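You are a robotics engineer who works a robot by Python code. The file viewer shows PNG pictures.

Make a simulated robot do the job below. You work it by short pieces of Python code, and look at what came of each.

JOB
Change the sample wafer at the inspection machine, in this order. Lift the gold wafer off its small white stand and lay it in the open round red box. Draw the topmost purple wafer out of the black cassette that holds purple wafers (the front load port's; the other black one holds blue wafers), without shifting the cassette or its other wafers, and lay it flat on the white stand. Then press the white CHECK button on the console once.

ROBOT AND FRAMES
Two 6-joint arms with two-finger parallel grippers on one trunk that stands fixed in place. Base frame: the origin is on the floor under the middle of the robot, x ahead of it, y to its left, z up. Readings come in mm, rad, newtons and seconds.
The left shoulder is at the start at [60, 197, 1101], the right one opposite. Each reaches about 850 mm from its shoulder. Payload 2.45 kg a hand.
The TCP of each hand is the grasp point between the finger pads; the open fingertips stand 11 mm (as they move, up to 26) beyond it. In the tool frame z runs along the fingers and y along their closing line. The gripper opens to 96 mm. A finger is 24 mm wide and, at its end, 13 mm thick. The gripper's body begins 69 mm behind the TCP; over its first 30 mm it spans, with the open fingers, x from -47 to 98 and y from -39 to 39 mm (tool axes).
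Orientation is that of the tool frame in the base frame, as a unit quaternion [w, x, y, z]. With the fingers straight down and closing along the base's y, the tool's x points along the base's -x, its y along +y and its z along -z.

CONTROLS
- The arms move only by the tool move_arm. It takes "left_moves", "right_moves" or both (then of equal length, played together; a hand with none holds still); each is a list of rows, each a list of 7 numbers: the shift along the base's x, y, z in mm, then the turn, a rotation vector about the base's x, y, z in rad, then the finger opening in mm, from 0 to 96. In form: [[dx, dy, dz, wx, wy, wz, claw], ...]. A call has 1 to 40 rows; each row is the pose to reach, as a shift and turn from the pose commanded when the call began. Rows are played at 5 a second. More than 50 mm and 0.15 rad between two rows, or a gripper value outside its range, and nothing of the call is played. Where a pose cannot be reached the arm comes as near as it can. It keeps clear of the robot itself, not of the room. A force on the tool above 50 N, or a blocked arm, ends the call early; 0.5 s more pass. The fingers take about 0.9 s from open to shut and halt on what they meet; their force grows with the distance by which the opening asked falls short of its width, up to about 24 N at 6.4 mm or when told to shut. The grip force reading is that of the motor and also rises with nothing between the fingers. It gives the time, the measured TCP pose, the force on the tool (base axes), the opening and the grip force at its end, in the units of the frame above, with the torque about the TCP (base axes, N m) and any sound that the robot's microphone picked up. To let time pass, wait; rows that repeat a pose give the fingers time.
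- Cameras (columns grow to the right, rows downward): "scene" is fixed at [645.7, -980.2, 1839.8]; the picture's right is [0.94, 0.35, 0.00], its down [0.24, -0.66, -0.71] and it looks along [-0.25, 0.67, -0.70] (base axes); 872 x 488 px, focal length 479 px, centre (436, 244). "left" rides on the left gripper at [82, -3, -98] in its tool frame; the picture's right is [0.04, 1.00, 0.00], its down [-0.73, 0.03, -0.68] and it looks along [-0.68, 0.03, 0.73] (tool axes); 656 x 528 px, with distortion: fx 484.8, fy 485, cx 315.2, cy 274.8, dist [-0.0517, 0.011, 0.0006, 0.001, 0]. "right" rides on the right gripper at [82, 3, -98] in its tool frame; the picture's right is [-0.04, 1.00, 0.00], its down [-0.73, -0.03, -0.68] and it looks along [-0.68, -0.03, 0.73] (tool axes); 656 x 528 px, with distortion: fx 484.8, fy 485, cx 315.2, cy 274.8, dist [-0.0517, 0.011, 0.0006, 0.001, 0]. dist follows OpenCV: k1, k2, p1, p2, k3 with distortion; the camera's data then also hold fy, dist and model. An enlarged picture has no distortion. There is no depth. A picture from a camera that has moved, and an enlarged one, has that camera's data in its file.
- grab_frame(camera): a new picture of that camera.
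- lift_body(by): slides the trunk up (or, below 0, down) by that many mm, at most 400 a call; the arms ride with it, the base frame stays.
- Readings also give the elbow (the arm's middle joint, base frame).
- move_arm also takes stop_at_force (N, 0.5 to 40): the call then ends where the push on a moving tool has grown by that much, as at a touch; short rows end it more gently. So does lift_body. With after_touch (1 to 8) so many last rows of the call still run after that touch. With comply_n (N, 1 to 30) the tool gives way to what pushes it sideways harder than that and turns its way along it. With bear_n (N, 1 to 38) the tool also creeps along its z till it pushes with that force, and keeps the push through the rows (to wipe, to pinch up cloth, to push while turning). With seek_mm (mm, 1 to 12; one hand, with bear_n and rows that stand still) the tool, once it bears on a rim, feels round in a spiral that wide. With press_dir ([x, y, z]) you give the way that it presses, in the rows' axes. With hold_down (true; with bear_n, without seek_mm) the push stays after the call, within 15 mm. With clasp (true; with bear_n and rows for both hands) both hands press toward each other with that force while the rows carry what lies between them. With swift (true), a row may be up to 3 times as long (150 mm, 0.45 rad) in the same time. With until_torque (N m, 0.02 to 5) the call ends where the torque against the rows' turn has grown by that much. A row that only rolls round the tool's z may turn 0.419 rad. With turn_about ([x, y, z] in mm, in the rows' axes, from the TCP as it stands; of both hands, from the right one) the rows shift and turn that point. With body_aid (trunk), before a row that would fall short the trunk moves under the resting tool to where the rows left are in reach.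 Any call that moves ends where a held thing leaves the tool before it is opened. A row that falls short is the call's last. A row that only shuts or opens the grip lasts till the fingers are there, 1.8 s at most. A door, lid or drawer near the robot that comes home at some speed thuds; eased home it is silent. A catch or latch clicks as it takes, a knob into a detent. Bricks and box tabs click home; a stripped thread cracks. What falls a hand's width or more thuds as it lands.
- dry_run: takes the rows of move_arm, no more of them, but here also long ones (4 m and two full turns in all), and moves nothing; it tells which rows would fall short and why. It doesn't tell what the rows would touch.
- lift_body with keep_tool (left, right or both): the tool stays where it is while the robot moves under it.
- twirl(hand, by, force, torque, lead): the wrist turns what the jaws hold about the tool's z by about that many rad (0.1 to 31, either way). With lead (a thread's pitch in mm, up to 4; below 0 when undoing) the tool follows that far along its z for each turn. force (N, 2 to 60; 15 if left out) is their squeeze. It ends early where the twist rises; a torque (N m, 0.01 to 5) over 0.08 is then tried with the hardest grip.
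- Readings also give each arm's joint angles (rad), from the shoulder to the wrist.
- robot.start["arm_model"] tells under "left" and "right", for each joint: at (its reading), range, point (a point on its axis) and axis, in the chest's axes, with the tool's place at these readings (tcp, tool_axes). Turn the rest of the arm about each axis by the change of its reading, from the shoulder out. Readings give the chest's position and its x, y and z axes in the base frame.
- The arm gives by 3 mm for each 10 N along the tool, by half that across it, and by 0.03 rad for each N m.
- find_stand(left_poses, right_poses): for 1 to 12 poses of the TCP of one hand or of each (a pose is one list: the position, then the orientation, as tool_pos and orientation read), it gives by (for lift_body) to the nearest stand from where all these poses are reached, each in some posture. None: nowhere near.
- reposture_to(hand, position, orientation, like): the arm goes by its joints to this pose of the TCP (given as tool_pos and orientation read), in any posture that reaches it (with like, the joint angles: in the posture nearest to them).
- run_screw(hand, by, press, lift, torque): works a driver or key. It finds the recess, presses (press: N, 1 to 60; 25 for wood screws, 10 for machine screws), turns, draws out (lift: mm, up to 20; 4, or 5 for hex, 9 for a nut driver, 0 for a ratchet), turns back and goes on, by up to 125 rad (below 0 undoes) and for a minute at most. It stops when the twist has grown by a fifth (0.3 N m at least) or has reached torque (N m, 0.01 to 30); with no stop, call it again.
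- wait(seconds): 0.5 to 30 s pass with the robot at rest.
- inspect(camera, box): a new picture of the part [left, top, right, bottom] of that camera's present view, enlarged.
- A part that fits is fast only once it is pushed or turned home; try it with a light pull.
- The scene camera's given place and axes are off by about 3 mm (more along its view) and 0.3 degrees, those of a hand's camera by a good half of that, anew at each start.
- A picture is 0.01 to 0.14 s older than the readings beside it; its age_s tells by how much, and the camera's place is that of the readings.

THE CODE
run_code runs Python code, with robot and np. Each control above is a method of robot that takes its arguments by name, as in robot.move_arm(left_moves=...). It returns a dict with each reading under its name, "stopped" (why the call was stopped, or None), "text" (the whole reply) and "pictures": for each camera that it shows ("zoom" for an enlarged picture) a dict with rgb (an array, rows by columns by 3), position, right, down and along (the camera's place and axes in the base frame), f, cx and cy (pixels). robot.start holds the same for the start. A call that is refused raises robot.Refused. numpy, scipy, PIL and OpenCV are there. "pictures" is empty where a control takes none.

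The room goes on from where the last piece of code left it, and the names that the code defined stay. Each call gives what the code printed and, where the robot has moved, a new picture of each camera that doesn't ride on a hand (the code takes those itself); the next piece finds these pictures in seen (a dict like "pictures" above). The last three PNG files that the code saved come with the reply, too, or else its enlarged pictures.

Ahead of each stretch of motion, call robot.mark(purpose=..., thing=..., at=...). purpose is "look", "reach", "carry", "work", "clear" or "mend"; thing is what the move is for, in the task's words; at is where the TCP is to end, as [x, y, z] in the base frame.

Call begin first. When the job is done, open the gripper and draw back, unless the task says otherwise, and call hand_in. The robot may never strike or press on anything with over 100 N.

Request:
begin()

```text
The code runs in /workdir/runs/start0.
time: 0.0
left_tool_pos: [302.8, -24.0, 1330.6]
left_orientation: [0.0, 0.0, 1.0, 0.0]
left_wrist_force: [-0.2, 0.6, -0.2]
left_moment: [0.0, 0.0, 0.01]
left_width: 95.9
left_grip_force: 0.1
left_joint angles: [-0.981, 0.367, 0.0, 1.159, -0.202, 1.906, 0.942]
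left_elbow: [144.4, 181.9, 1426.5]
right_tool_pos: [309.7, -447.4, 1330.4]
right_orientation: [0.0, 0.0, 1.0, 0.0]
right_wrist_force: [-0.4, 0.8, -0.1]
right_moment: [-0.01, -0.01, 0.01]
right_width: 95.9
right_grip_force: 0.1
right_joint angles: [0.316, 0.0, 0.0, 1.037, -0.361, 1.969, -0.48]
right_elbow: [95.0, -322.1, 1414.0]
trunk travel left (down, up): [-576.0, 14.0]
chest position: [0.1, 0.6, 1099.2]
chest axes: [[1.0, -0.0002, -0.0003], [0.0002, 1.0, 0.0], [0.0003, 0.0, 1.0]]
at 0 s; pictures: scene
```

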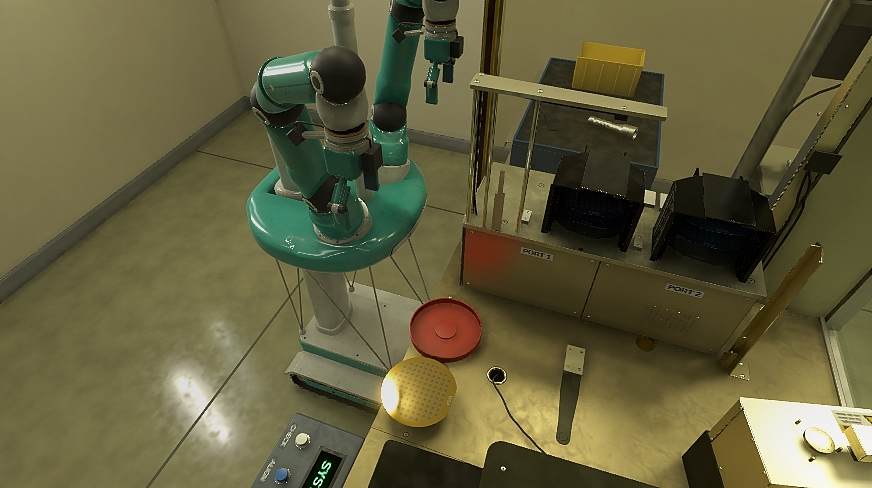

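```python
from PIL import Image
import json
print({k:(v if k not in('pictures','arm_model') else None) for k,v in robot.start.items()})
print(robot.start['arm_model'])
def save(p,n): Image.fromarray(p['rgb']).save(n)
L=robot.grab_frame(camera='left'); R=robot.grab_frame(camera='right')
print(L['text']); print(R['text'])
save(L['pictures']['left'],'l0.png'); save(R['pictures']['right'],'r0.png')
S=robot.grab_frame(camera='scene')['pictures']['scene']
Image.fromarray(S['rgb']).resize((1744,976),Image.LANCZOS).save('s0.png')
print({k:v for k,v in S.items() if k!='rgb'})
```

```text
{'stopped': None, 'text': 'time: 0.0\nleft_tool_pos: [302.8, -24.0, 1330.6]\nleft_orientation: [0.0, 0.0, 1.0, 0.0]\nleft_wrist_force: [-0.2, 0.6, -0.2]\nleft_moment: [0.0, 0.0, 0.01]\nleft_width: 95.9\nleft_grip_force: 0.1\nleft_joint angles: [-0.981, 0.367, 0.0, 1.159, -0.202, 1.906, 0.942]\nleft_elbow: [144.4, 181.9, 1426.5]\nright_tool_pos: [309.7, -447.4, 1330.4]\nright_orientation: [0.0, 0.0, 1.0, 0.0]\nright_wrist_force: [-0.4, 0.8, -0.1]\nright_moment: [-0.01, -0.01, 0.01]\nright_width: 95.9\nright_grip_force: 0.1\nright_joint angles: [0.316, 0.0, 0.0, 1.037, -0.361, 1.969, -0.48]\nright_elbow: [95.0, -322.1, 1414.0]\ntrunk travel left (down, up): [-576.0, 14.0]\nchest position: [0.1, 0.6, 1099.2]\nchest axes: [[1.0, -0.0002, -0.0003], [0.0002, 1.0, 0.0], [0.0003, 0.0, 1.0]]', 'time': 0.0, 'left_tool_pos': [302.8, -24.0, 1330.6], 'left_orientation': [0.0, 0.0, 1.0, 0.0], 'left_wrist_force': [-0.2, 0.6, -0.2], 'left_moment': [0.0, 0.0, 0.01], 'left_width': 95.9, 'left_grip_force': 0.1, 'left_joint angles': [-0.981, 0.367, 0.0, 1.159, -0.202, 1.906, 0.942], 'left_elbow': [144.4, 181.9, 1426.5], 'right_tool_pos': [309.7, -447.4, 1330.4], 'right_orientation': [0.0, 0.0, 1.0, 0.0], 'right_wrist_force':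 [-0.4, 0.8, -0.1], 'right_moment': [-0.01, -0.01, 0.01], 'right_width': 95.9, 'right_grip_force': 0.1, 'right_joint angles': [0.316, 0.0, 0.0, 1.037, -0.361, 1.969, -0.48], 'right_elbow': [95.0, -322.1, 1414.0], 'trunk travel left (down, up)': [-576.0, 14.0], 'chest position': [0.1, 0.6, 1099.2], 'chest axes': [[1.0, -0.0002, -0.0003], [0.0002, 1.0, 0.0], [0.0003, 0.0, 1.0]], 'pictures': None, 'arm_model': None}
{'left': {'at': [-0.9814, 0.36617, 0.0, 1.1582, -0.20316, 1.90538, 0.9423], 'range': [[-2.25147, 2.25147], [-1.46608, 2.05949], [0.0, 0.0], [0.03491, 2.56563], [-2.86234, 2.86234], [-2.00713, 2.00713], [-3.00197, 3.00197]], 'point': [[59.7, 143.0, -147.0], [59.6, 197.2, 1.5], [79.6, 201.3, 99.9], [144.6, 180.6, 326.9], [194.3, 124.3, 389.7], [302.0, -23.9, 453.4], [302.0, -23.9, 383.4]], 'axis': [[-0.0003, 0.3429, 0.9394], [0.8314, 0.5221, -0.1903], [0.0, 0.0, 0.0], [0.8314, 0.5221, -0.1903], [-0.5551, 0.7641, -0.3285], [0.809, 0.5878, 0.0002], [-0.0002, 0.0001, 1.0]], 'slides': [False, False, False, False, False, False, False], 'tcp': [302.0, -23.9, 231.8], 'tool_axes': [[-1.0, 0.0003, -0.0002], [0.0003, 1.0, -0.0001], [0.0002, -0.0001, -1.0]]}, 'right': {'at': [0.31625, -0.00035, 0.0, 1.03638, -0.36093, 1.96786, -0.48049], 'range': [[-2.25147, 2.25147], [-1.46608, 2.05949], [0.0, 0.0], [0.03491, 2.56563], [-2.86234, 2.86234], [-2.00713, 2.00713], [-3.00197, 3.00197]], 'point': [[59.7, -142.9, -147.0], [59.6, -197.2, 1.5], [59.6, -231.6, 95.9], [93.1, -322.3, 312.3], [150.6, -366.4, 378.2], [309.1, -449.0, 453.3], [309.2, -449.0, 383.3]], 'axis': [[0.0003, 0.3429, -0.9394], [0.3109, 0.8928, 0.326], [0.0, 0.0, 0.0], [0.3109, 0.8928, 0.326], [0.8176, -0.4261, 0.3873], [0.462, 0.8869, 0.0005], [0.0008, 0.0001, -1.0]], 'slides': [False, False, False, False, False,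 False, False], 'tcp': [309.3, -449.0, 231.7], 'tool_axes': [[-1.0, -0.0003, -0.0008], [-0.0003, 1.0, 0.0001], [0.0008, 0.0001, -1.0]]}}
taken
taken
{'position': array([ 645.7, -980.2, 1839.8]), 'right': array([0.9384, 0.3455, 0.    ]), 'down': array([ 0.2434, -0.661 , -0.7098]), 'along': array([-0.2452,  0.6661, -0.7044]), 'f': 479.3, 'cx': 436.0, 'cy': 244.0, 'age_s': 0.069}
at 0 s; pictures: l0.png, r0.png, s0.png
```

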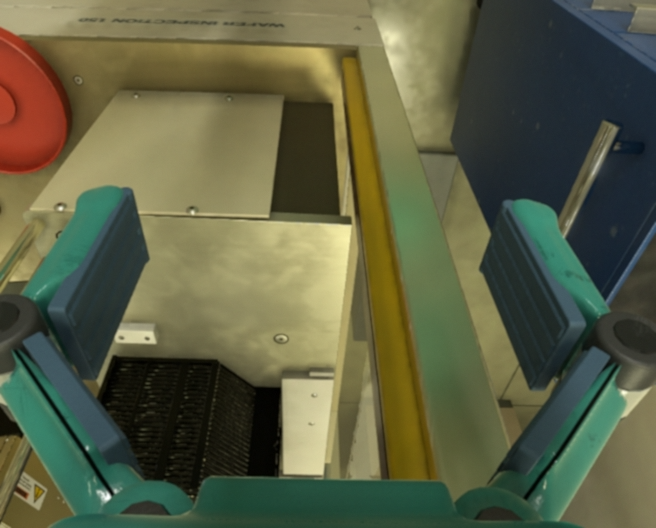

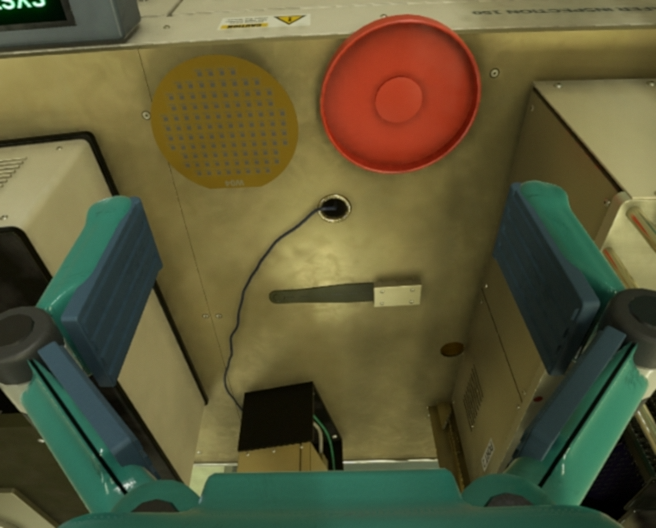

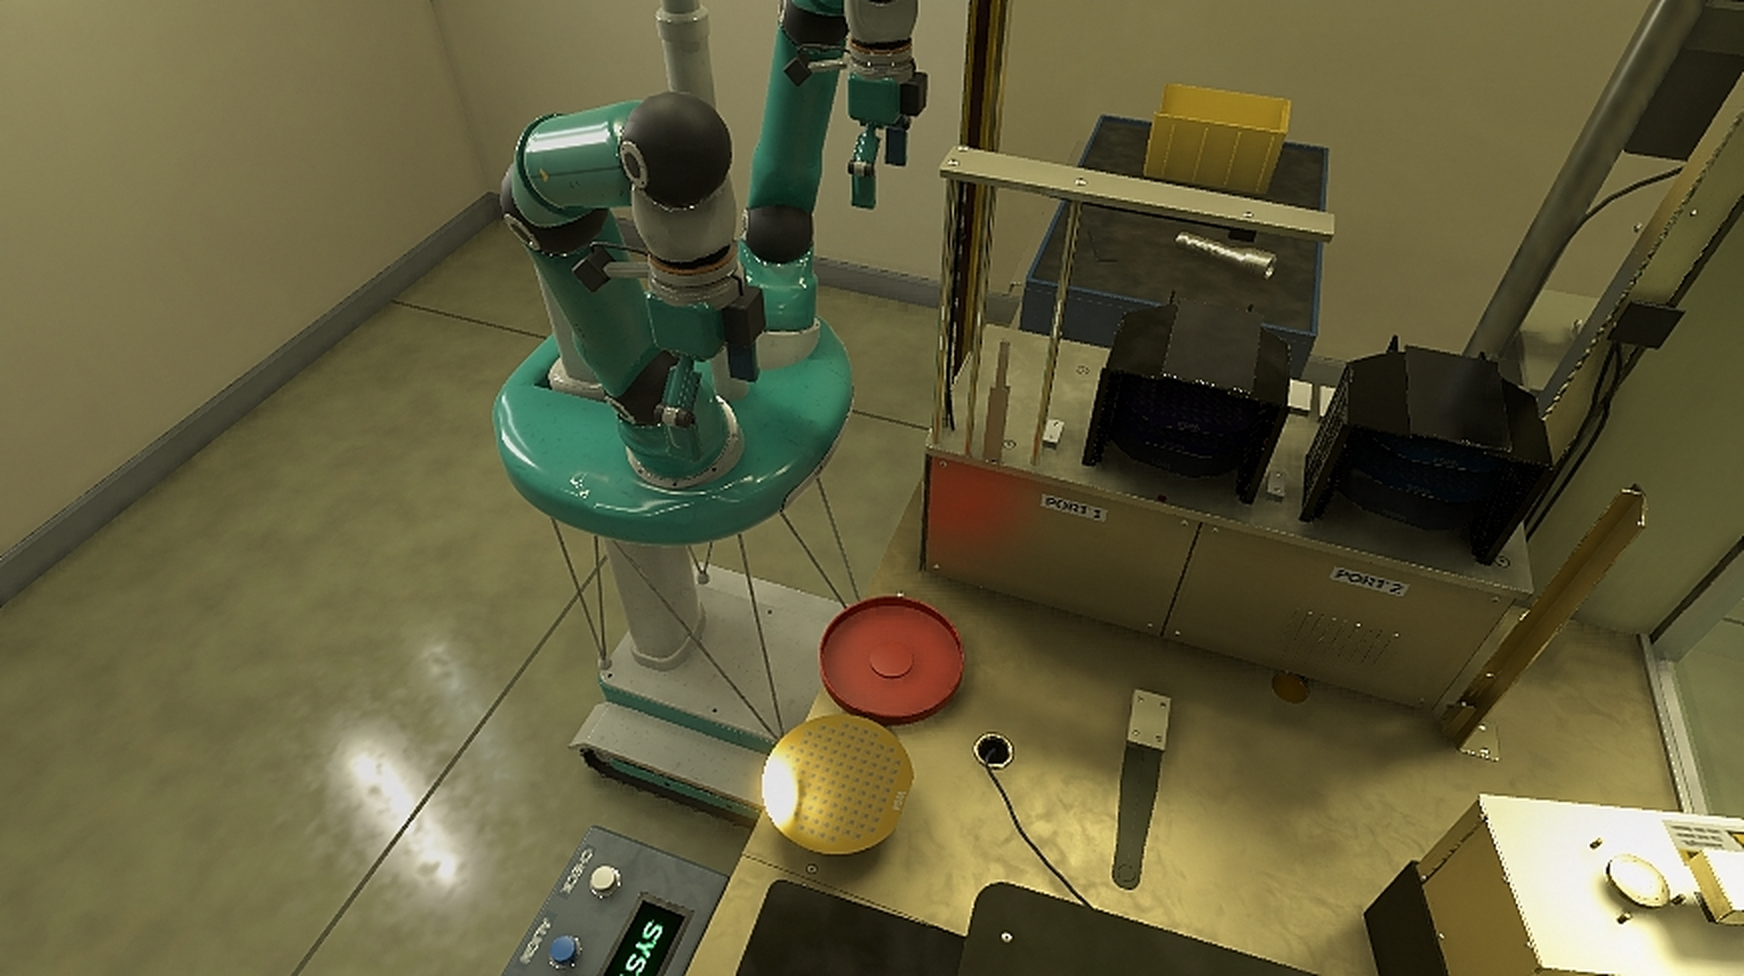

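```python
def zoom(cam,box,n):
    r=robot.inspect(camera=cam,box=box); p=r['pictures']['zoom']; save(p,n); print(n,p['rgb'].shape,{k:v for k,v in p.items() if k!='rgb'}); return p
Z1=zoom('scene',[520,130,680,270],'z1.png')
Z2=zoom('scene',[360,285,510,440],'z2.png')
Z3=zoom('right',[140,0,500,220],'z3.png')
print({k:v for k,v in L['pictures']['left'].items() if k!='rgb'})
print({k:v for k,v in R['pictures']['right'].items() if k!='rgb'})
```

```text
z1.png (488, 872, 3) {'position': array([ 645.7, -980.2, 1839.8]), 'right': array([0.9384, 0.3455, 0.    ]), 'down': array([ 0.2434, -0.661 , -0.7098]), 'along': array([-0.2452,  0.6661, -0.7044]), 'f': 1670.9, 'cx': -135.7, 'cy': 397.4, 'age_s': 0.069}
z2.png (488, 872, 3) {'position': array([ 645.7, -980.2, 1839.8]), 'right': array([0.9384, 0.3455, 0.    ]), 'down': array([ 0.2434, -0.661 , -0.7098]), 'along': array([-0.2452,  0.6661, -0.7044]), 'f': 1509.2, 'cx': 439.1, 'cy': -129.1, 'age_s': 0.069}
z3.png (527, 656, 3) {'position': array([ 227.8, -445.5, 1428.5]), 'right': array([3.970e-02, 9.992e-01, 4.000e-04]), 'down': array([ 0.7336, -0.0294,  0.6789]), 'along': array([ 0.6784, -0.0266, -0.7342]), 'f': 863.3, 'cx': 319.8, 'cy': 509.2, 'age_s': 0.037}
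{'position': array([ 221.6,  -27.7, 1428.2]), 'right': array([-4.020e-02,  9.992e-01, -2.000e-04]), 'down': array([0.7346, 0.0296, 0.6779]), 'along': array([ 0.6773,  0.0272, -0.7352]), 'f': 484.8, 'cx': 315.2, 'cy': 274.8, 'fy': 485.0, 'dist': array([-0.0517,  0.011 ,  0.0006,  0.001 ,  0.    ]), 'model': 'radial', 'age_s': 0.044}
{'position': array([ 227.8, -445.5, 1428.5]), 'right': array([3.970e-02, 9.992e-01, 4.000e-04]), 'down': array([ 0.7336, -0.0294,  0.6789]), 'along': array([ 0.6784, -0.0266, -0.7342]), 'f': 484.8, 'cx': 315.2, 'cy': 274.8, 'fy': 485.0, 'dist': array([-0.0517,  0.011 ,  0.0006,  0.001 ,  0.    ]), 'model': 'radial', 'age_s': 0.037}
at 0 s; pictures: z1.png, z2.png, z3.png
```

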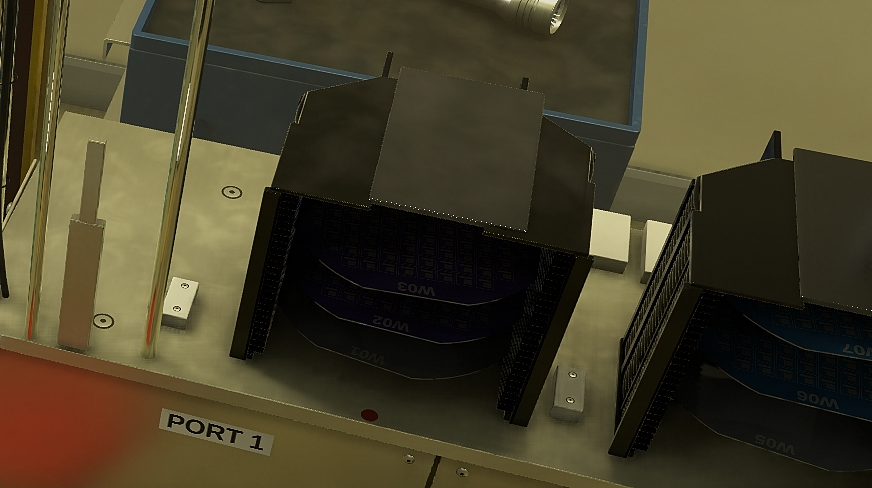

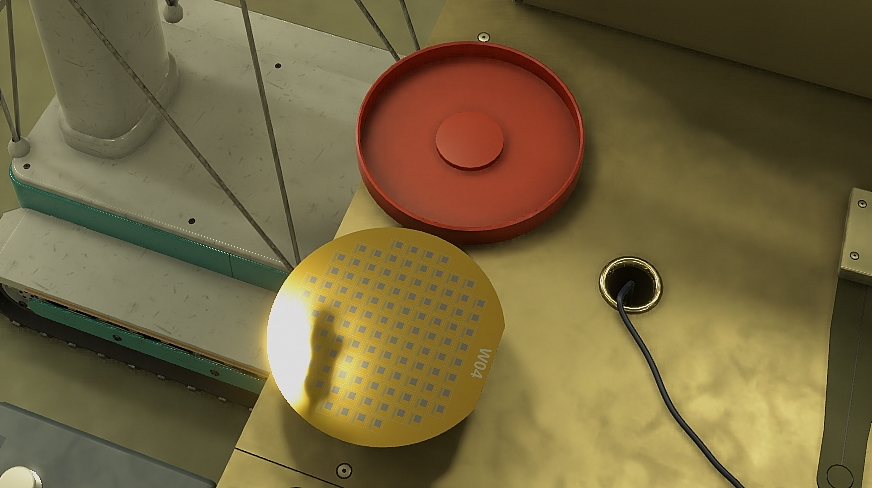

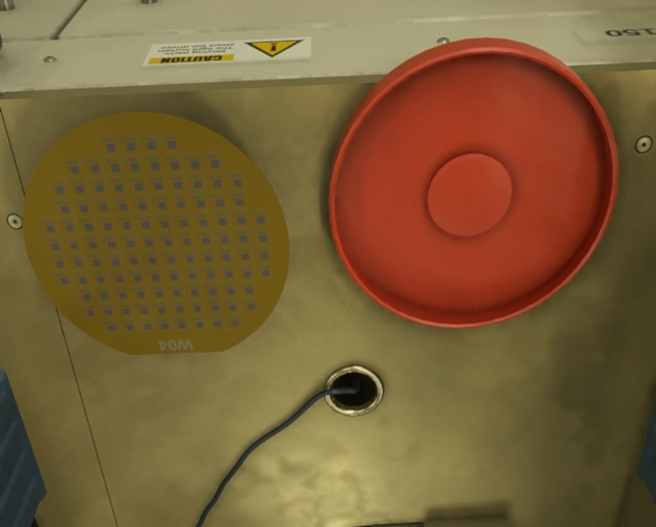

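```python
import cv2
from scipy.optimize import least_squares
from scipy.spatial.transform import Rotation as Rot
np.set_printoptions(precision=1,suppress=True,linewidth=150)
def ray(p,u,v):
    if 'dist' in p and p.get('dist') is not None:
        K=np.array([[p['f'],0,p['cx']],[0,p.get('fy',p['f']),p['cy']],[0,0,1]])
        x,y=cv2.undistortPoints(np.array([[[u,v]]],float),K,np.array(p['dist'],float))[0,0]
    else: x,y=(u-p['cx'])/p['f'],(v-p['cy'])/p['f']
    d=np.array(p['right'])*x+np.array(p['down'])*y+np.array(p['along'])
    return np.array(p['position'],float),d/np.linalg.norm(d)
def proj(p,P):
    P=np.atleast_2d(P)-np.array(p['position'])
    c=np.stack([P@p['right'],P@p['down'],P@p['along']],1)
    if 'dist' in p and p.get('dist') is not None:
        K=np.array([[p['f'],0,p['cx']],[0,p.get('fy',p['f']),p['cy']],[0,0,1]])
        return cv2.projectPoints(c.reshape(-1,1,3),np.zeros(3),np.zeros(3),K,np.array(p['dist'],float))[0].reshape(-1,2)
    return np.stack([c[:,0]/c[:,2]*p['f']+p['cx'],c[:,1]/c[:,2]*p['f']+p['cy']],1)
def onz(p,u,v,z):
    o,d=ray(p,u,v); return o+d*(z-o[2])/d[2]
def onplane(p,u,v,ax,val):
    o,d=ray(p,u,v); return o+d*(val-o[ax])/d[ax]
def tri(*obs):
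    A=np.zeros((3,3));b=np.zeros(3);rs=[]
    for p,u,v in obs:
        o,d=ray(p,u,v); M=np.eye(3)-np.outer(d,d); A+=M;b+=M@o; rs.append((M,o))
    X=np.linalg.solve(A,b); return X,[round(float(np.linalg.norm(M@(X-o))),1) for M,o in rs]
print('W04 text',tri((Z2,481,363),(Z3,176,345)))
print('boss',tri((Z2,470,140),(Z3,470,195)))
print('grommet',tri((Z2,630,285),(Z3,354,391)))
print('screw',tri((Z2,344,470),(Z3,14,222)))
print('screw2',tri((Z2,484,37),(Z3,644,144)))
print('flat corner',tri((Z2,504,325),(Z3,223,351)),tri((Z2,474,404),(Z3,132,355)))
Z4=zoom('scene',[370,345,470,435],'z4.png')
Z5=zoom('scene',[400,290,490,370],'z5.png')
Z6=zoom('scene',[535,170,650,260],'z6.png')
im=Z6['rgb'].astype(float); Image.fromarray(np.uint8(255*np.clip(im/255*1.5,0,1)**0.55)).save('z6.png')
```

```text
W04 text (array([ 515. , -547.5,  961.4]), [0.9, 0.9])
boss (array([ 444. , -364.4,  919.7]), [1.0, 1.0])
grommet (array([ 585.2, -436.1,  916.6]), [1.5, 1.5])
screw (array([ 449.9, -633.1,  932.6]), [6.3, 6.3])
screw2 (array([ 420.5, -264.1,  912.9]), [1.0, 1.0])
flat corner (array([ 520.3, -518.5,  961.9]), [0.8, 0.8]) (array([ 520. , -575.6,  963.7]), [0.6, 0.6])
z4.png (488, 872, 3) {'position': array([ 645.7, -980.2, 1839.8]), 'right': array([0.9, 0.3, 0. ]), 'down': array([ 0.2, -0.7, -0.7]), 'along': array([-0.2,  0.7, -0.7]), 'f': 2599.1, 'cx': 522.8, 'cy': -547.6, 'age_s': 0.069}
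z5.png (488, 872, 3) {'position': array([ 645.7, -980.2, 1839.8]), 'right': array([0.9, 0.3, 0. ]), 'down': array([ 0.2, -0.7, -0.7]), 'along': array([-0.2,  0.7, -0.7]), 'f': 2924.0, 'cx': 381.1, 'cy': -280.6, 'age_s': 0.069}
z6.png (488, 872, 3) {'position': array([ 645.7, -980.2, 1839.8]), 'right': array([0.9, 0.3, 0. ]), 'down': array([ 0.2, -0.7, -0.7]), 'along': array([-0.2,  0.7, -0.7]), 'f': 2599.1, 'cx': -412.6, 'cy': 401.2, 'age_s': 0.069}
at 0 s; pictures: z4.png, z5.png, z6.png
```

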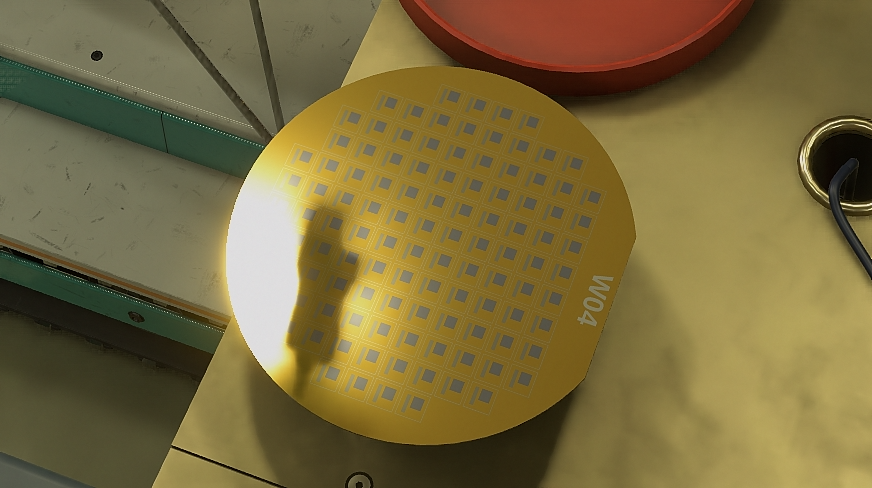

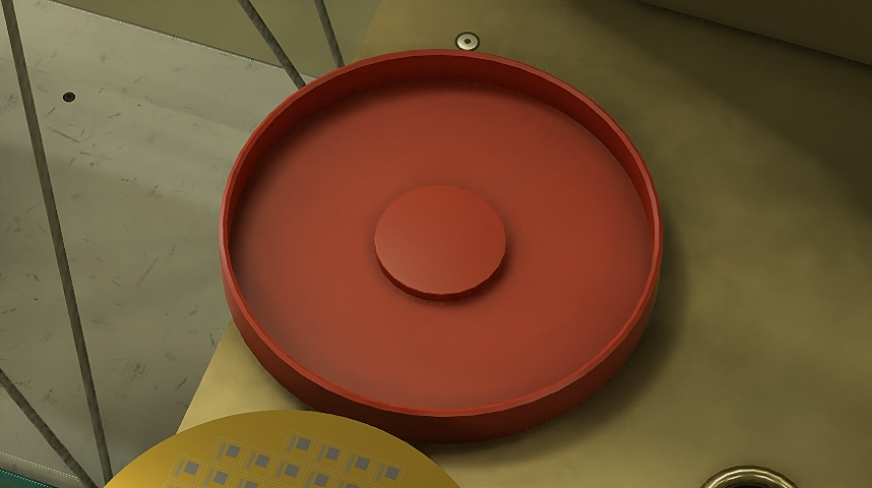

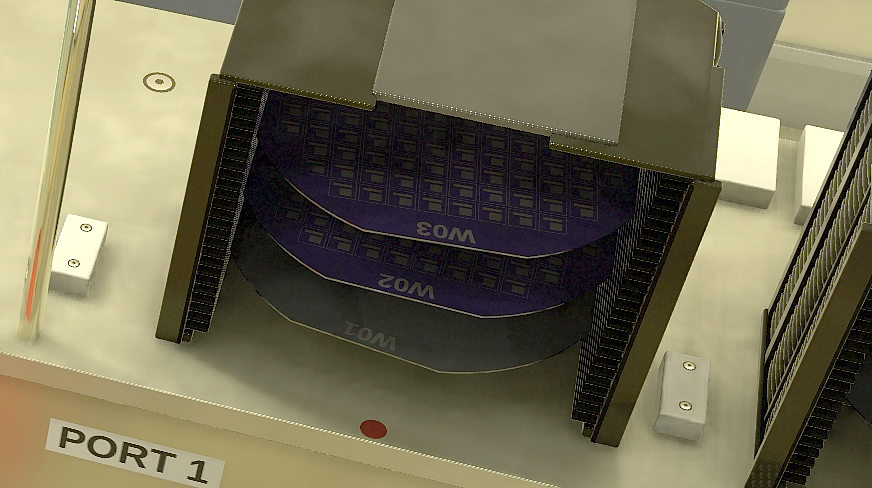

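```python
def circ(c,r,n=360):
    t=np.linspace(0,2*np.pi,n,endpoint=False); return np.stack([c[0]+r*np.cos(t),c[1]+r*np.sin(t),np.full(n,c[2])],1)
def fitcirc(obs,x0,fixr=None,fixz=None):
    def f(x):
        z=x[2] if fixz is None else fixz; r=x[3] if fixr is None else fixr
        out=[]
        for p,pts in obs:
            for u,v in pts:
                P=onz(p,u,v,z); out.append(np.hypot(P[0]-x[0],P[1]-x[1])-r)
        return out
    s=least_squares(f,x0); return s.x,np.sqrt(np.mean(s.fun**2))
gw=[(Z4,[(227,260),(300,112),(430,66),(560,102),(620,175),(540,413),(430,445),(320,410),(260,355)]),(Z3,[(24,230),(50,157),(140,112),(230,142),(278,200),(289,250),(268,315),(80,331),(42,287)])]
print('gold',fitcirc(gw,[450,-547,962,75]))
for o in gw: print(' r75',fitcirc([o],[450,-547,962,75],fixr=75))
rb=[(Z5,[(220,245),(270,120),(440,49),(560,74),(640,158),(663,240),(620,345),(540,400),(440,416),(330,392),(260,340)]),(Z3,[(330,205),(360,115),(420,65),(490,50),(570,79),(610,135),(618,185),(590,258),(520,313),(455,327),(390,309),(345,262)])]
print('box outer rim',fitcirc(rb,[444,-364,935,85]))
bs=[(Z5,[(375,241),(440,185),(506,241),(440,294),(395,202),(487,278)]),(Z3,[(428,197),(472,153),(512,193),(466,237)])]
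print('boss',fitcirc(bs,[444,-364,920,22]))
Z7=zoom('scene',[250,400,380,488],'z7.png')
Z8=zoom('left',[0,180,400,500],'z8.png')
Z9=zoom('right',[430,60,656,528],'z9.png')
```

```text
gold (array([ 451.9, -547.6,  961.6,   75.3]), np.float64(0.8138865834966231))
 r75 (array([ 451.7, -548. ,  961.9,   75. ]), np.float64(0.6052282831228148))
 r75 (array([ 450.6, -546.6,  965.3,   75. ]), np.float64(0.8359239602157144))
box outer rim (array([ 444.4, -364.8,  931.3,   83.4]), np.float64(1.127162642312007))
boss (array([ 444.1, -364.8,  921.5,   24.9]), np.float64(0.8186275025907371))
z7.png (488, 872, 3) {'position': array([ 645.7, -980.2, 1839.8]), 'right': array([0.9, 0.3, 0. ]), 'down': array([ 0.2, -0.7, -0.7]), 'along': array([-0.2,  0.7, -0.7]), 'f': 2658.2, 'cx': 1107.0, 'cy': -865.1, 'age_s': 0.069}
z8.png (527, 656, 3) {'position': array([ 221.6,  -27.7, 1428.2]), 'right': array([-0.,  1., -0.]), 'down': array([0.7, 0. , 0.7]), 'along': array([ 0.7,  0. , -0.7]), 'f': 773.4, 'cx': 519.3, 'cy': 156.0, 'age_s': 0.044}
z9.png (527, 656, 3) {'position': array([ 227.8, -445.5, 1428.5]), 'right': array([0., 1., 0.]), 'down': array([ 0.7, -0. ,  0.7]), 'along': array([ 0.7, -0. , -0.7]), 'f': 529.1, 'cx': 267.7, 'cy': 242.0, 'age_s': 0.037}
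at 0 s; pictures: z7.png, z8.png, z9.png
```

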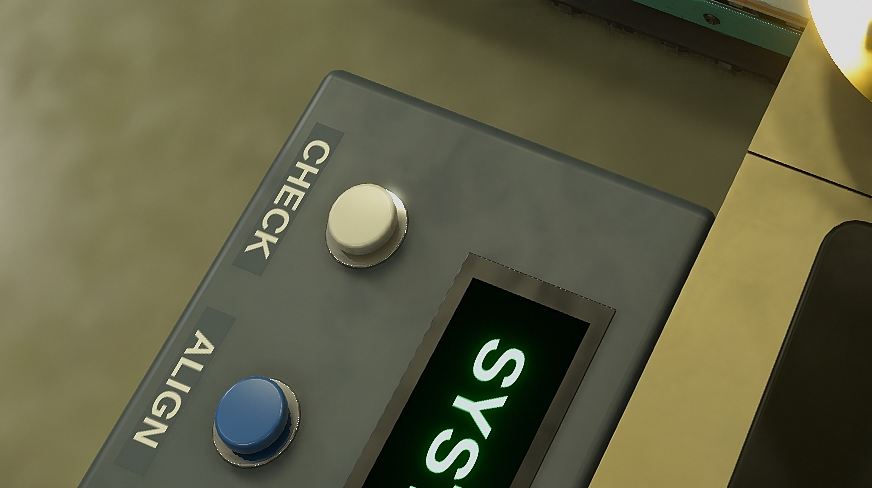

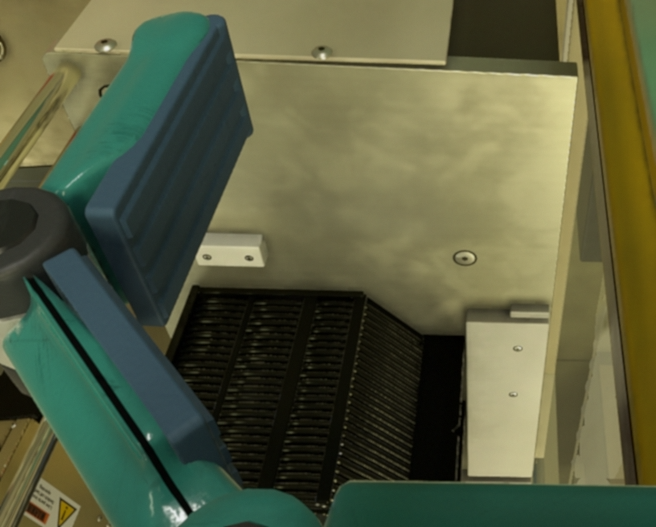

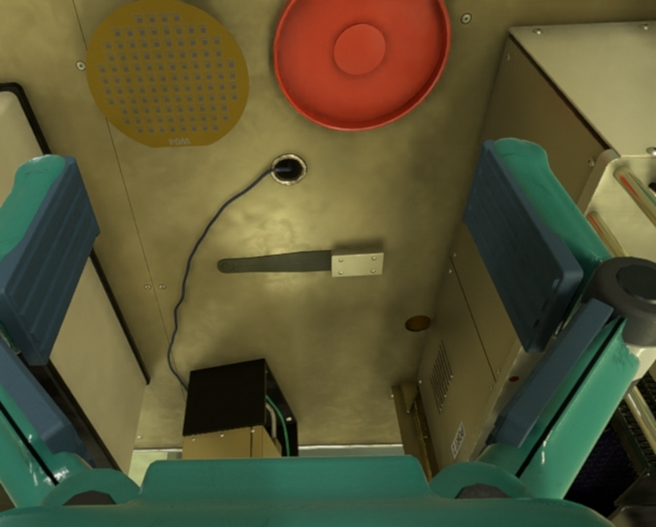

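```python
LP=L['pictures']['left']; RP=R['pictures']['right']
print('clamp s1',tri((Z6,86,227),(Z8,249,258)),tri((Z6,74,263),(Z8,207,257)))
print('port screw',tri((Z6,158,82),(Z8,465,258)))
print('red dot',tri((Z6,373,429),(Z9,513,379)))
print('blade block',tri((S,575,359.5),(RP,397,295)), 'tip',tri((S,563,440),(RP,273,297)))
print('brown disc',tri((S,645,343.5),(RP,452,350)))
zp=tri((Z6,158,82),(Z8,465,258))[0][2]
for n,(u,v) in dict(casLfoot=(156,338),casLfoot2=(181,343),casRfoot=(590,441),casRfoot2=(617,446),dot=(373,429),edge1=(0,353),edge2=(440,480),rod=(31,340)).items(): print(n,onz(Z6,u,v,zp))
for n,(u,v) in dict(cL=(465,226),cR=(766,297),rod1=(468,222),rod2=(518,231),flag=(496,230)).items(): print(n,onz(S,u,v,zp))
for n,(u,v) in dict(portL=(462,285),portR=(719,355),benchedge=(350,476),benchedge2=(440,280),post=(735,375),dev=(690,485)).items(): print(n,onz(S,u,v,912))
Z10=zoom('scene',[440,0,700,260],'z10.png')
Z11=zoom('scene',[340,330,720,488],'z11.png')
Z12=zoom('right',[0,0,260,400],'z12.png')
```

```text
clamp s1 (array([ 560.3, -164.6, 1150.4]), [0.3, 0.3]) (array([ 560.6, -187.8, 1150.3]), [0.2, 0.2])
port screw (array([ 567.7,  -45.5, 1139.7]), [0.8, 0.8])
red dot (array([ 686.5, -224.8, 1138.1]), [2.0, 2.0])
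blade block (array([ 735.4, -346.2,  927. ]), [1.0, 1.0]) tip (array([ 741.1, -528.9,  919. ]), [0.1, 0.1])
brown disc (array([ 878.6, -242.7,  918.2]), [1.8, 1.8])
casLfoot [ 599.  -208.2 1139.7]
casLfoot2 [ 608.8 -207.6 1139.7]
casRfoot [ 763.7 -207.7 1139.7]
casRfoot2 [ 773.4 -206.9 1139.7]
dot [ 686.1 -229.5 1139.7]
edge1 [ 543.7 -237.6 1139.7]
edge2 [ 713.2 -247.8 1139.7]
rod [ 553.3 -226.2 1139.7]
cL [ 441.6 -244.9 1139.7]
cR [1028.3 -237.2 1139.7]
rod1 [ 443.8 -230.4 1139.7]
rod2 [ 552.5 -220.8 1139.7]
flag [ 507.6 -234.  1139.7]
portL [ 435.3 -218.3  912. ]
portR [1035.8 -214.5  912. ]
benchedge [ 383.9 -728.6  912. ]
benchedge2 [ 377.4 -221.8  912. ]
post [1065.7 -256.3  912. ]
dev [ 973.1 -528.4  912. ]
z10.png (488, 872, 3) {'position': array([ 645.7, -980.2, 1839.8]), 'right': array([0.9, 0.3, 0. ]), 'down': array([ 0.2, -0.7, -0.7]), 'along': array([-0.2,  0.7, -0.7]), 'f': 899.7, 'cx': 184.5, 'cy': 458.0, 'age_s': 0.069}
z11.png (488, 872, 3) {'position': array([ 645.7, -980.2, 1839.8]), 'right': array([0.9, 0.3, 0. ]), 'down': array([ 0.2, -0.7, -0.7]), 'along': array([-0.2,  0.7, -0.7]), 'f': 1100.0, 'cx': 220.3, 'cy': -71.9, 'age_s': 0.069}
z12.png (527, 656, 3) {'position': array([ 227.8, -445.5, 1428.5]), 'right': array([0., 1., 0.]), 'down': array([ 0.7, -0. ,  0.7]), 'along': array([ 0.7, -0. , -0.7]), 'f': 618.3, 'cx': 453.6, 'cy': 363.8, 'age_s': 0.037}
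at 0 s; pictures: z10.png, z11.png, z12.png
```

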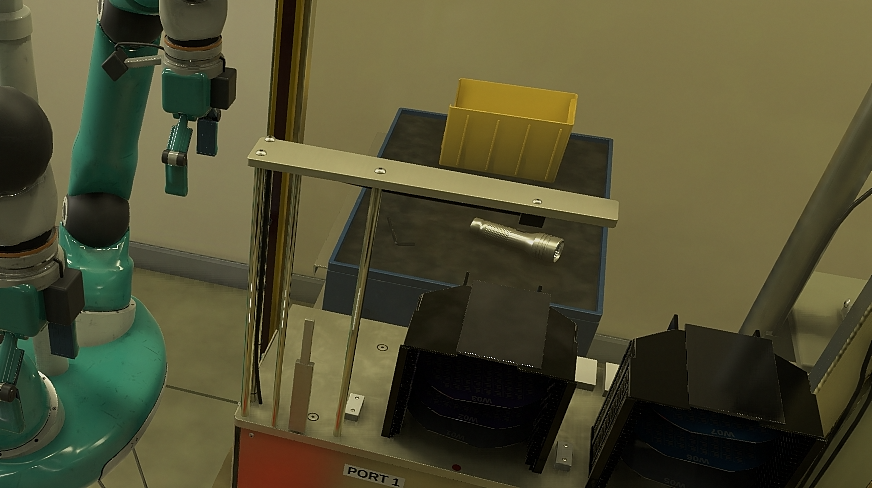

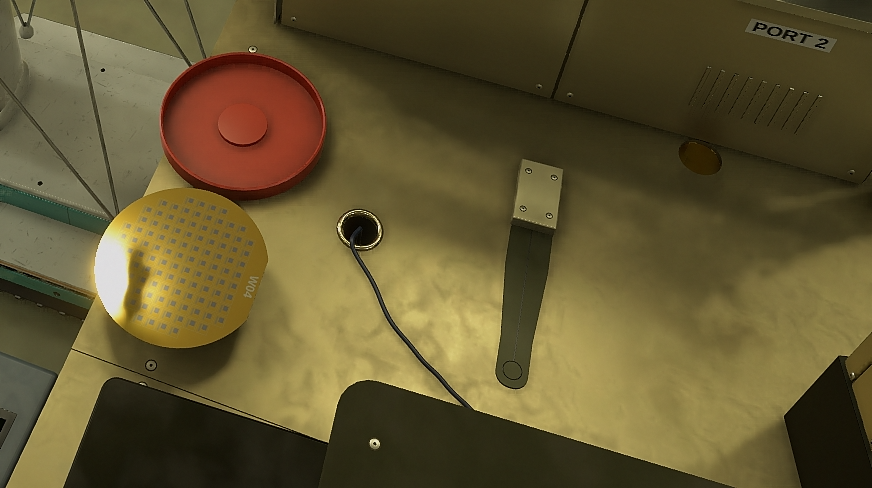

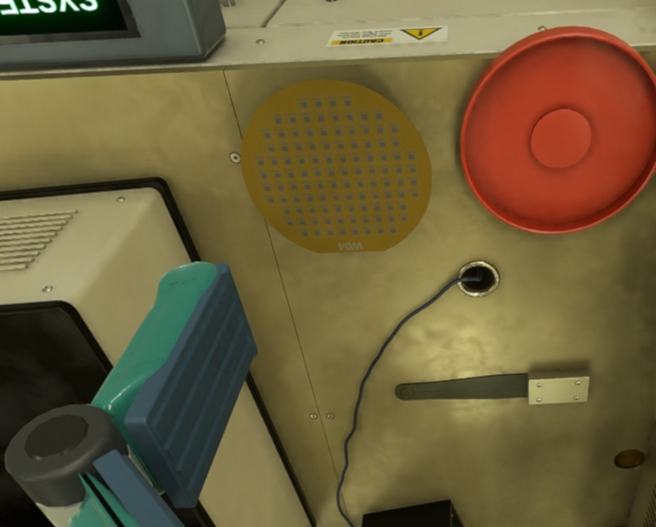

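```python
print('dark top corner',tri((Z11,108,380),(Z12,65,305)), 'screw',tri((Z11,144,384),(Z12,47,289)),tri((Z11,144,384),(Z12,121,199)))
print('bench screw',tri((Z11,151,365),(Z12,235,157)))
print('black base corner',onz(Z12,163,180,915),onz(Z12,310,495,915))
print('console corner',tri((Z7,714,213),(Z12,205,58)),'display',tri((Z7,615,310),(Z12,140,37)),tri((Z7,589,323),(Z12,127,30)))
w3=[(285,178),(305,196),(330,213),(365,230),(527,257),(565,252),(600,238)]
w2=[(258,222),(283,249),(325,279),(485,317),(540,313),(590,296)]
w1=[(236,265),(260,296),(291,321),(440,372),(490,372),(540,360),(578,343)]
for w,fl in ((w3,(3,4)),(w2,(2,3)),(w1,(2,3))):
    print(fitcirc([(Z6,w)],[686,-120,1220,75],fixr=75))
    for z in range(1150,1260,10):
        x,e=fitcirc([(Z6,w)],[686,-80,z,75],fixr=75,fixz=z); a=onz(Z6,*w[fl[0]],z); b=onz(Z6,*w[fl[1]],z)
        if abs(x[0]-686)<7: print('   ',z,x[:2],round(e,2),a,b,round(np.linalg.norm(a-b),1))
print('cas top',onplane(Z6,212,75,1,-207.5),onplane(Z6,721,184,1,-207.5))
print('bar',onplane(Z10,248,160,1,-245),onplane(Z10,618,225,1,-245))
G1=zoom('scene',[285,100,405,235],'g1.png')
G2=zoom('scene',[385,10,485,110],'g2.png')
Z13=zoom('right',[0,200,240,528],'z13.png')
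```

```text
dark top corner (array([ 467.1, -713.3, 1100.5]), [0.4, 0.4]) screw (array([ 474.8, -715.6, 1092.2]), [17.9, 17.9]) (array([ 455.4, -687.4, 1011.3]), [20.8, 20.8])
bench screw (array([ 449.6, -632.9,  931.4]), [6.5, 6.5])
black base corner [ 470.1 -712.9  915. ] [ 945.4 -676.   915. ]
console corner (array([ 375.7, -650.8,  898.6]), [0.6, 0.6]) display (array([ 358.5, -694.8,  901.6]), [0.4, 0.4]) (array([ 352.8, -702.3,  903.2]), [0.3, 0.3])
(array([ 685.9, -143.8, 1221.1,   75. ]), np.float64(0.2381973004435757))
    1150 [691.  -58.6] 1.29 [ 666.2 -127.4 1150. ] [ 729.2 -121.7 1150. ] 63.3
    1160 [690.3 -70.5] 1.09 [ 665.9 -139.8 1160. ] [ 728.  -134.1 1160. ] 62.4
    1170 [689.6 -82.5] 0.91 [ 665.6 -152.2 1170. ] [ 726.8 -146.6 1170. ] 61.5
    1180 [688.9 -94.5] 0.73 [ 665.3 -164.5 1180. ] [ 725.6 -159.  1180. ] 60.6
    1190 [ 688.1 -106.5] 0.57 [ 665.  -176.9 1190. ] [ 724.4 -171.5 1190. ] 59.7
    1200 [ 687.4 -118.5] 0.42 [ 664.7 -189.3 1200. ] [ 723.2 -183.9 1200. ] 58.7
    1210 [ 686.7 -130.5] 0.3 [ 664.4 -201.6 1210. ] [ 722.  -196.4 1210. ] 57.8
    1220 [ 686.  -142.5] 0.24 [ 664.1 -214.  1220. ] [ 720.8 -208.8 1220. ] 56.9
    1230 [ 685.3 -154.6] 0.27 [ 663.8 -226.3 1230. ] [ 719.5 -221.3 1230. ] 56.0
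    1240 [ 684.5 -166.6] 0.37 [ 663.5 -238.7 1240. ] [ 718.3 -233.7 1240. ] 55.1
    1250 [ 683.8 -178.7] 0.49 [ 663.2 -251.1 1250. ] [ 717.1 -246.1 1250. ] 54.1
(array([ 685.4, -165.1, 1210.3,   75. ]), np.float64(0.3849103580541858))
    1150 [689.2 -96.2] 1.38 [ 655.6 -162.7 1150. ] [ 717.6 -163.4 1150. ] 61.9
    1160 [ 688.5 -107.6] 1.15 [ 655.5 -174.6 1160. ] [ 716.5 -175.3 1160. ] 61.0
    1170 [ 687.9 -119. ] 0.94 [ 655.3 -186.4 1170. ] [ 715.5 -187.1 1170. ] 60.1
    1180 [ 687.3 -130.4] 0.74 [ 655.2 -198.3 1180. ] [ 714.4 -199.  1180. ] 59.2
    1190 [ 686.7 -141.8] 0.57 [ 655.1 -210.1 1190. ] [ 713.4 -210.8 1190. ] 58.3
    1200 [ 686.1 -153.3] 0.44 [ 654.9 -222.  1200. ] [ 712.4 -222.6 1200. ] 57.4
    1210 [ 685.4 -164.7] 0.38 [ 654.8 -233.8 1210. ] [ 711.3 -234.5 1210. ] 56.5
    1220 [ 684.8 -176.2] 0.43 [ 654.6 -245.7 1220. ] [ 710.3 -246.3 1220. ] 55.6
    1230 [ 684.2 -187.7] 0.53 [ 654.5 -257.5 1230. ] [ 709.2 -258.2 1230. ] 54.8
    1240 [ 683.6 -199.1] 0.67 [ 654.3 -269.4 1240. ] [ 708.2 -270.  1240. ] 53.9
    1250 [ 681.7 -333.9] 14.09 [ 654.2 -281.2 1250. ] [ 707.1 -281.8 1250. ] 53.0
(array([ 651. , -905.4, 1839.8,   75. ]), np.float64(3.343783853610911e-08))
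    1150 [ 686.7 -128.6] 0.57 [ 647.  -191.8 1150. ] [ 705.  -200.8 1150. ] 58.7
    1160 [ 686.1 -139.6] 0.36 [ 647.  -203.3 1160. ] [ 704.2 -212.1 1160. ] 57.8
    1170 [ 685.5 -150.5] 0.23 [ 647.  -214.7 1170. ] [ 703.3 -223.4 1170. ] 57.0
    1180 [ 685.  -161.5] 0.3 [ 647.  -226.1 1180. ] [ 702.4 -234.7 1180. ] 56.1
    1190 [ 684.4 -172.4] 0.48 [ 647.  -237.5 1190. ] [ 701.6 -246.  1190. ] 55.3
    1200 [ 683.8 -183.4] 0.68 [ 646.9 -249.  1200. ] [ 700.7 -257.3 1200. ] 54.4
    1210 [ 683.2 -194.4] 0.88 [ 646.9 -260.4 1210. ] [ 699.9 -268.6 1210. ] 53.6
cas top [ 599.  -207.5 1268.4] [ 773.1 -207.5 1268.2]
bar [ 435.8 -245.  1460.4] [ 751.1 -245.  1458.5]
g1.png (488, 872, 3) {'position': array([ 645.7, -980.2, 1839.8]), 'right': array([0.9, 0.3, 0. ]), 'down': array([ 0.2, -0.7, -0.7]), 'along': array([-0.2,  0.7, -0.7]), 'f': 1732.7, 'cx': 764.9, 'cy': 520.5, 'age_s': 0.069}
g2.png (488, 872, 3) {'position': array([ 645.7, -980.2, 1839.8]), 'right': array([0.9, 0.3, 0. ]), 'down': array([ 0.2, -0.7, -0.7]), 'along': array([-0.2,  0.7, -0.7]), 'f': 2339.2, 'cx': 440.9, 'cy': 1141.9, 'age_s': 0.069}
z13.png (527, 656, 3) {'position': array([ 227.8, -445.5, 1428.5]), 'right': array([0., 1., 0.]), 'down': array([ 0.7, -0. ,  0.7]), 'along': array([ 0.7, -0. , -0.7]), 'f': 755.8, 'cx': 554.6, 'cy': 119.5, 'age_s': 0.037}
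at 0 s; pictures: g1.png, g2.png, z13.png
```

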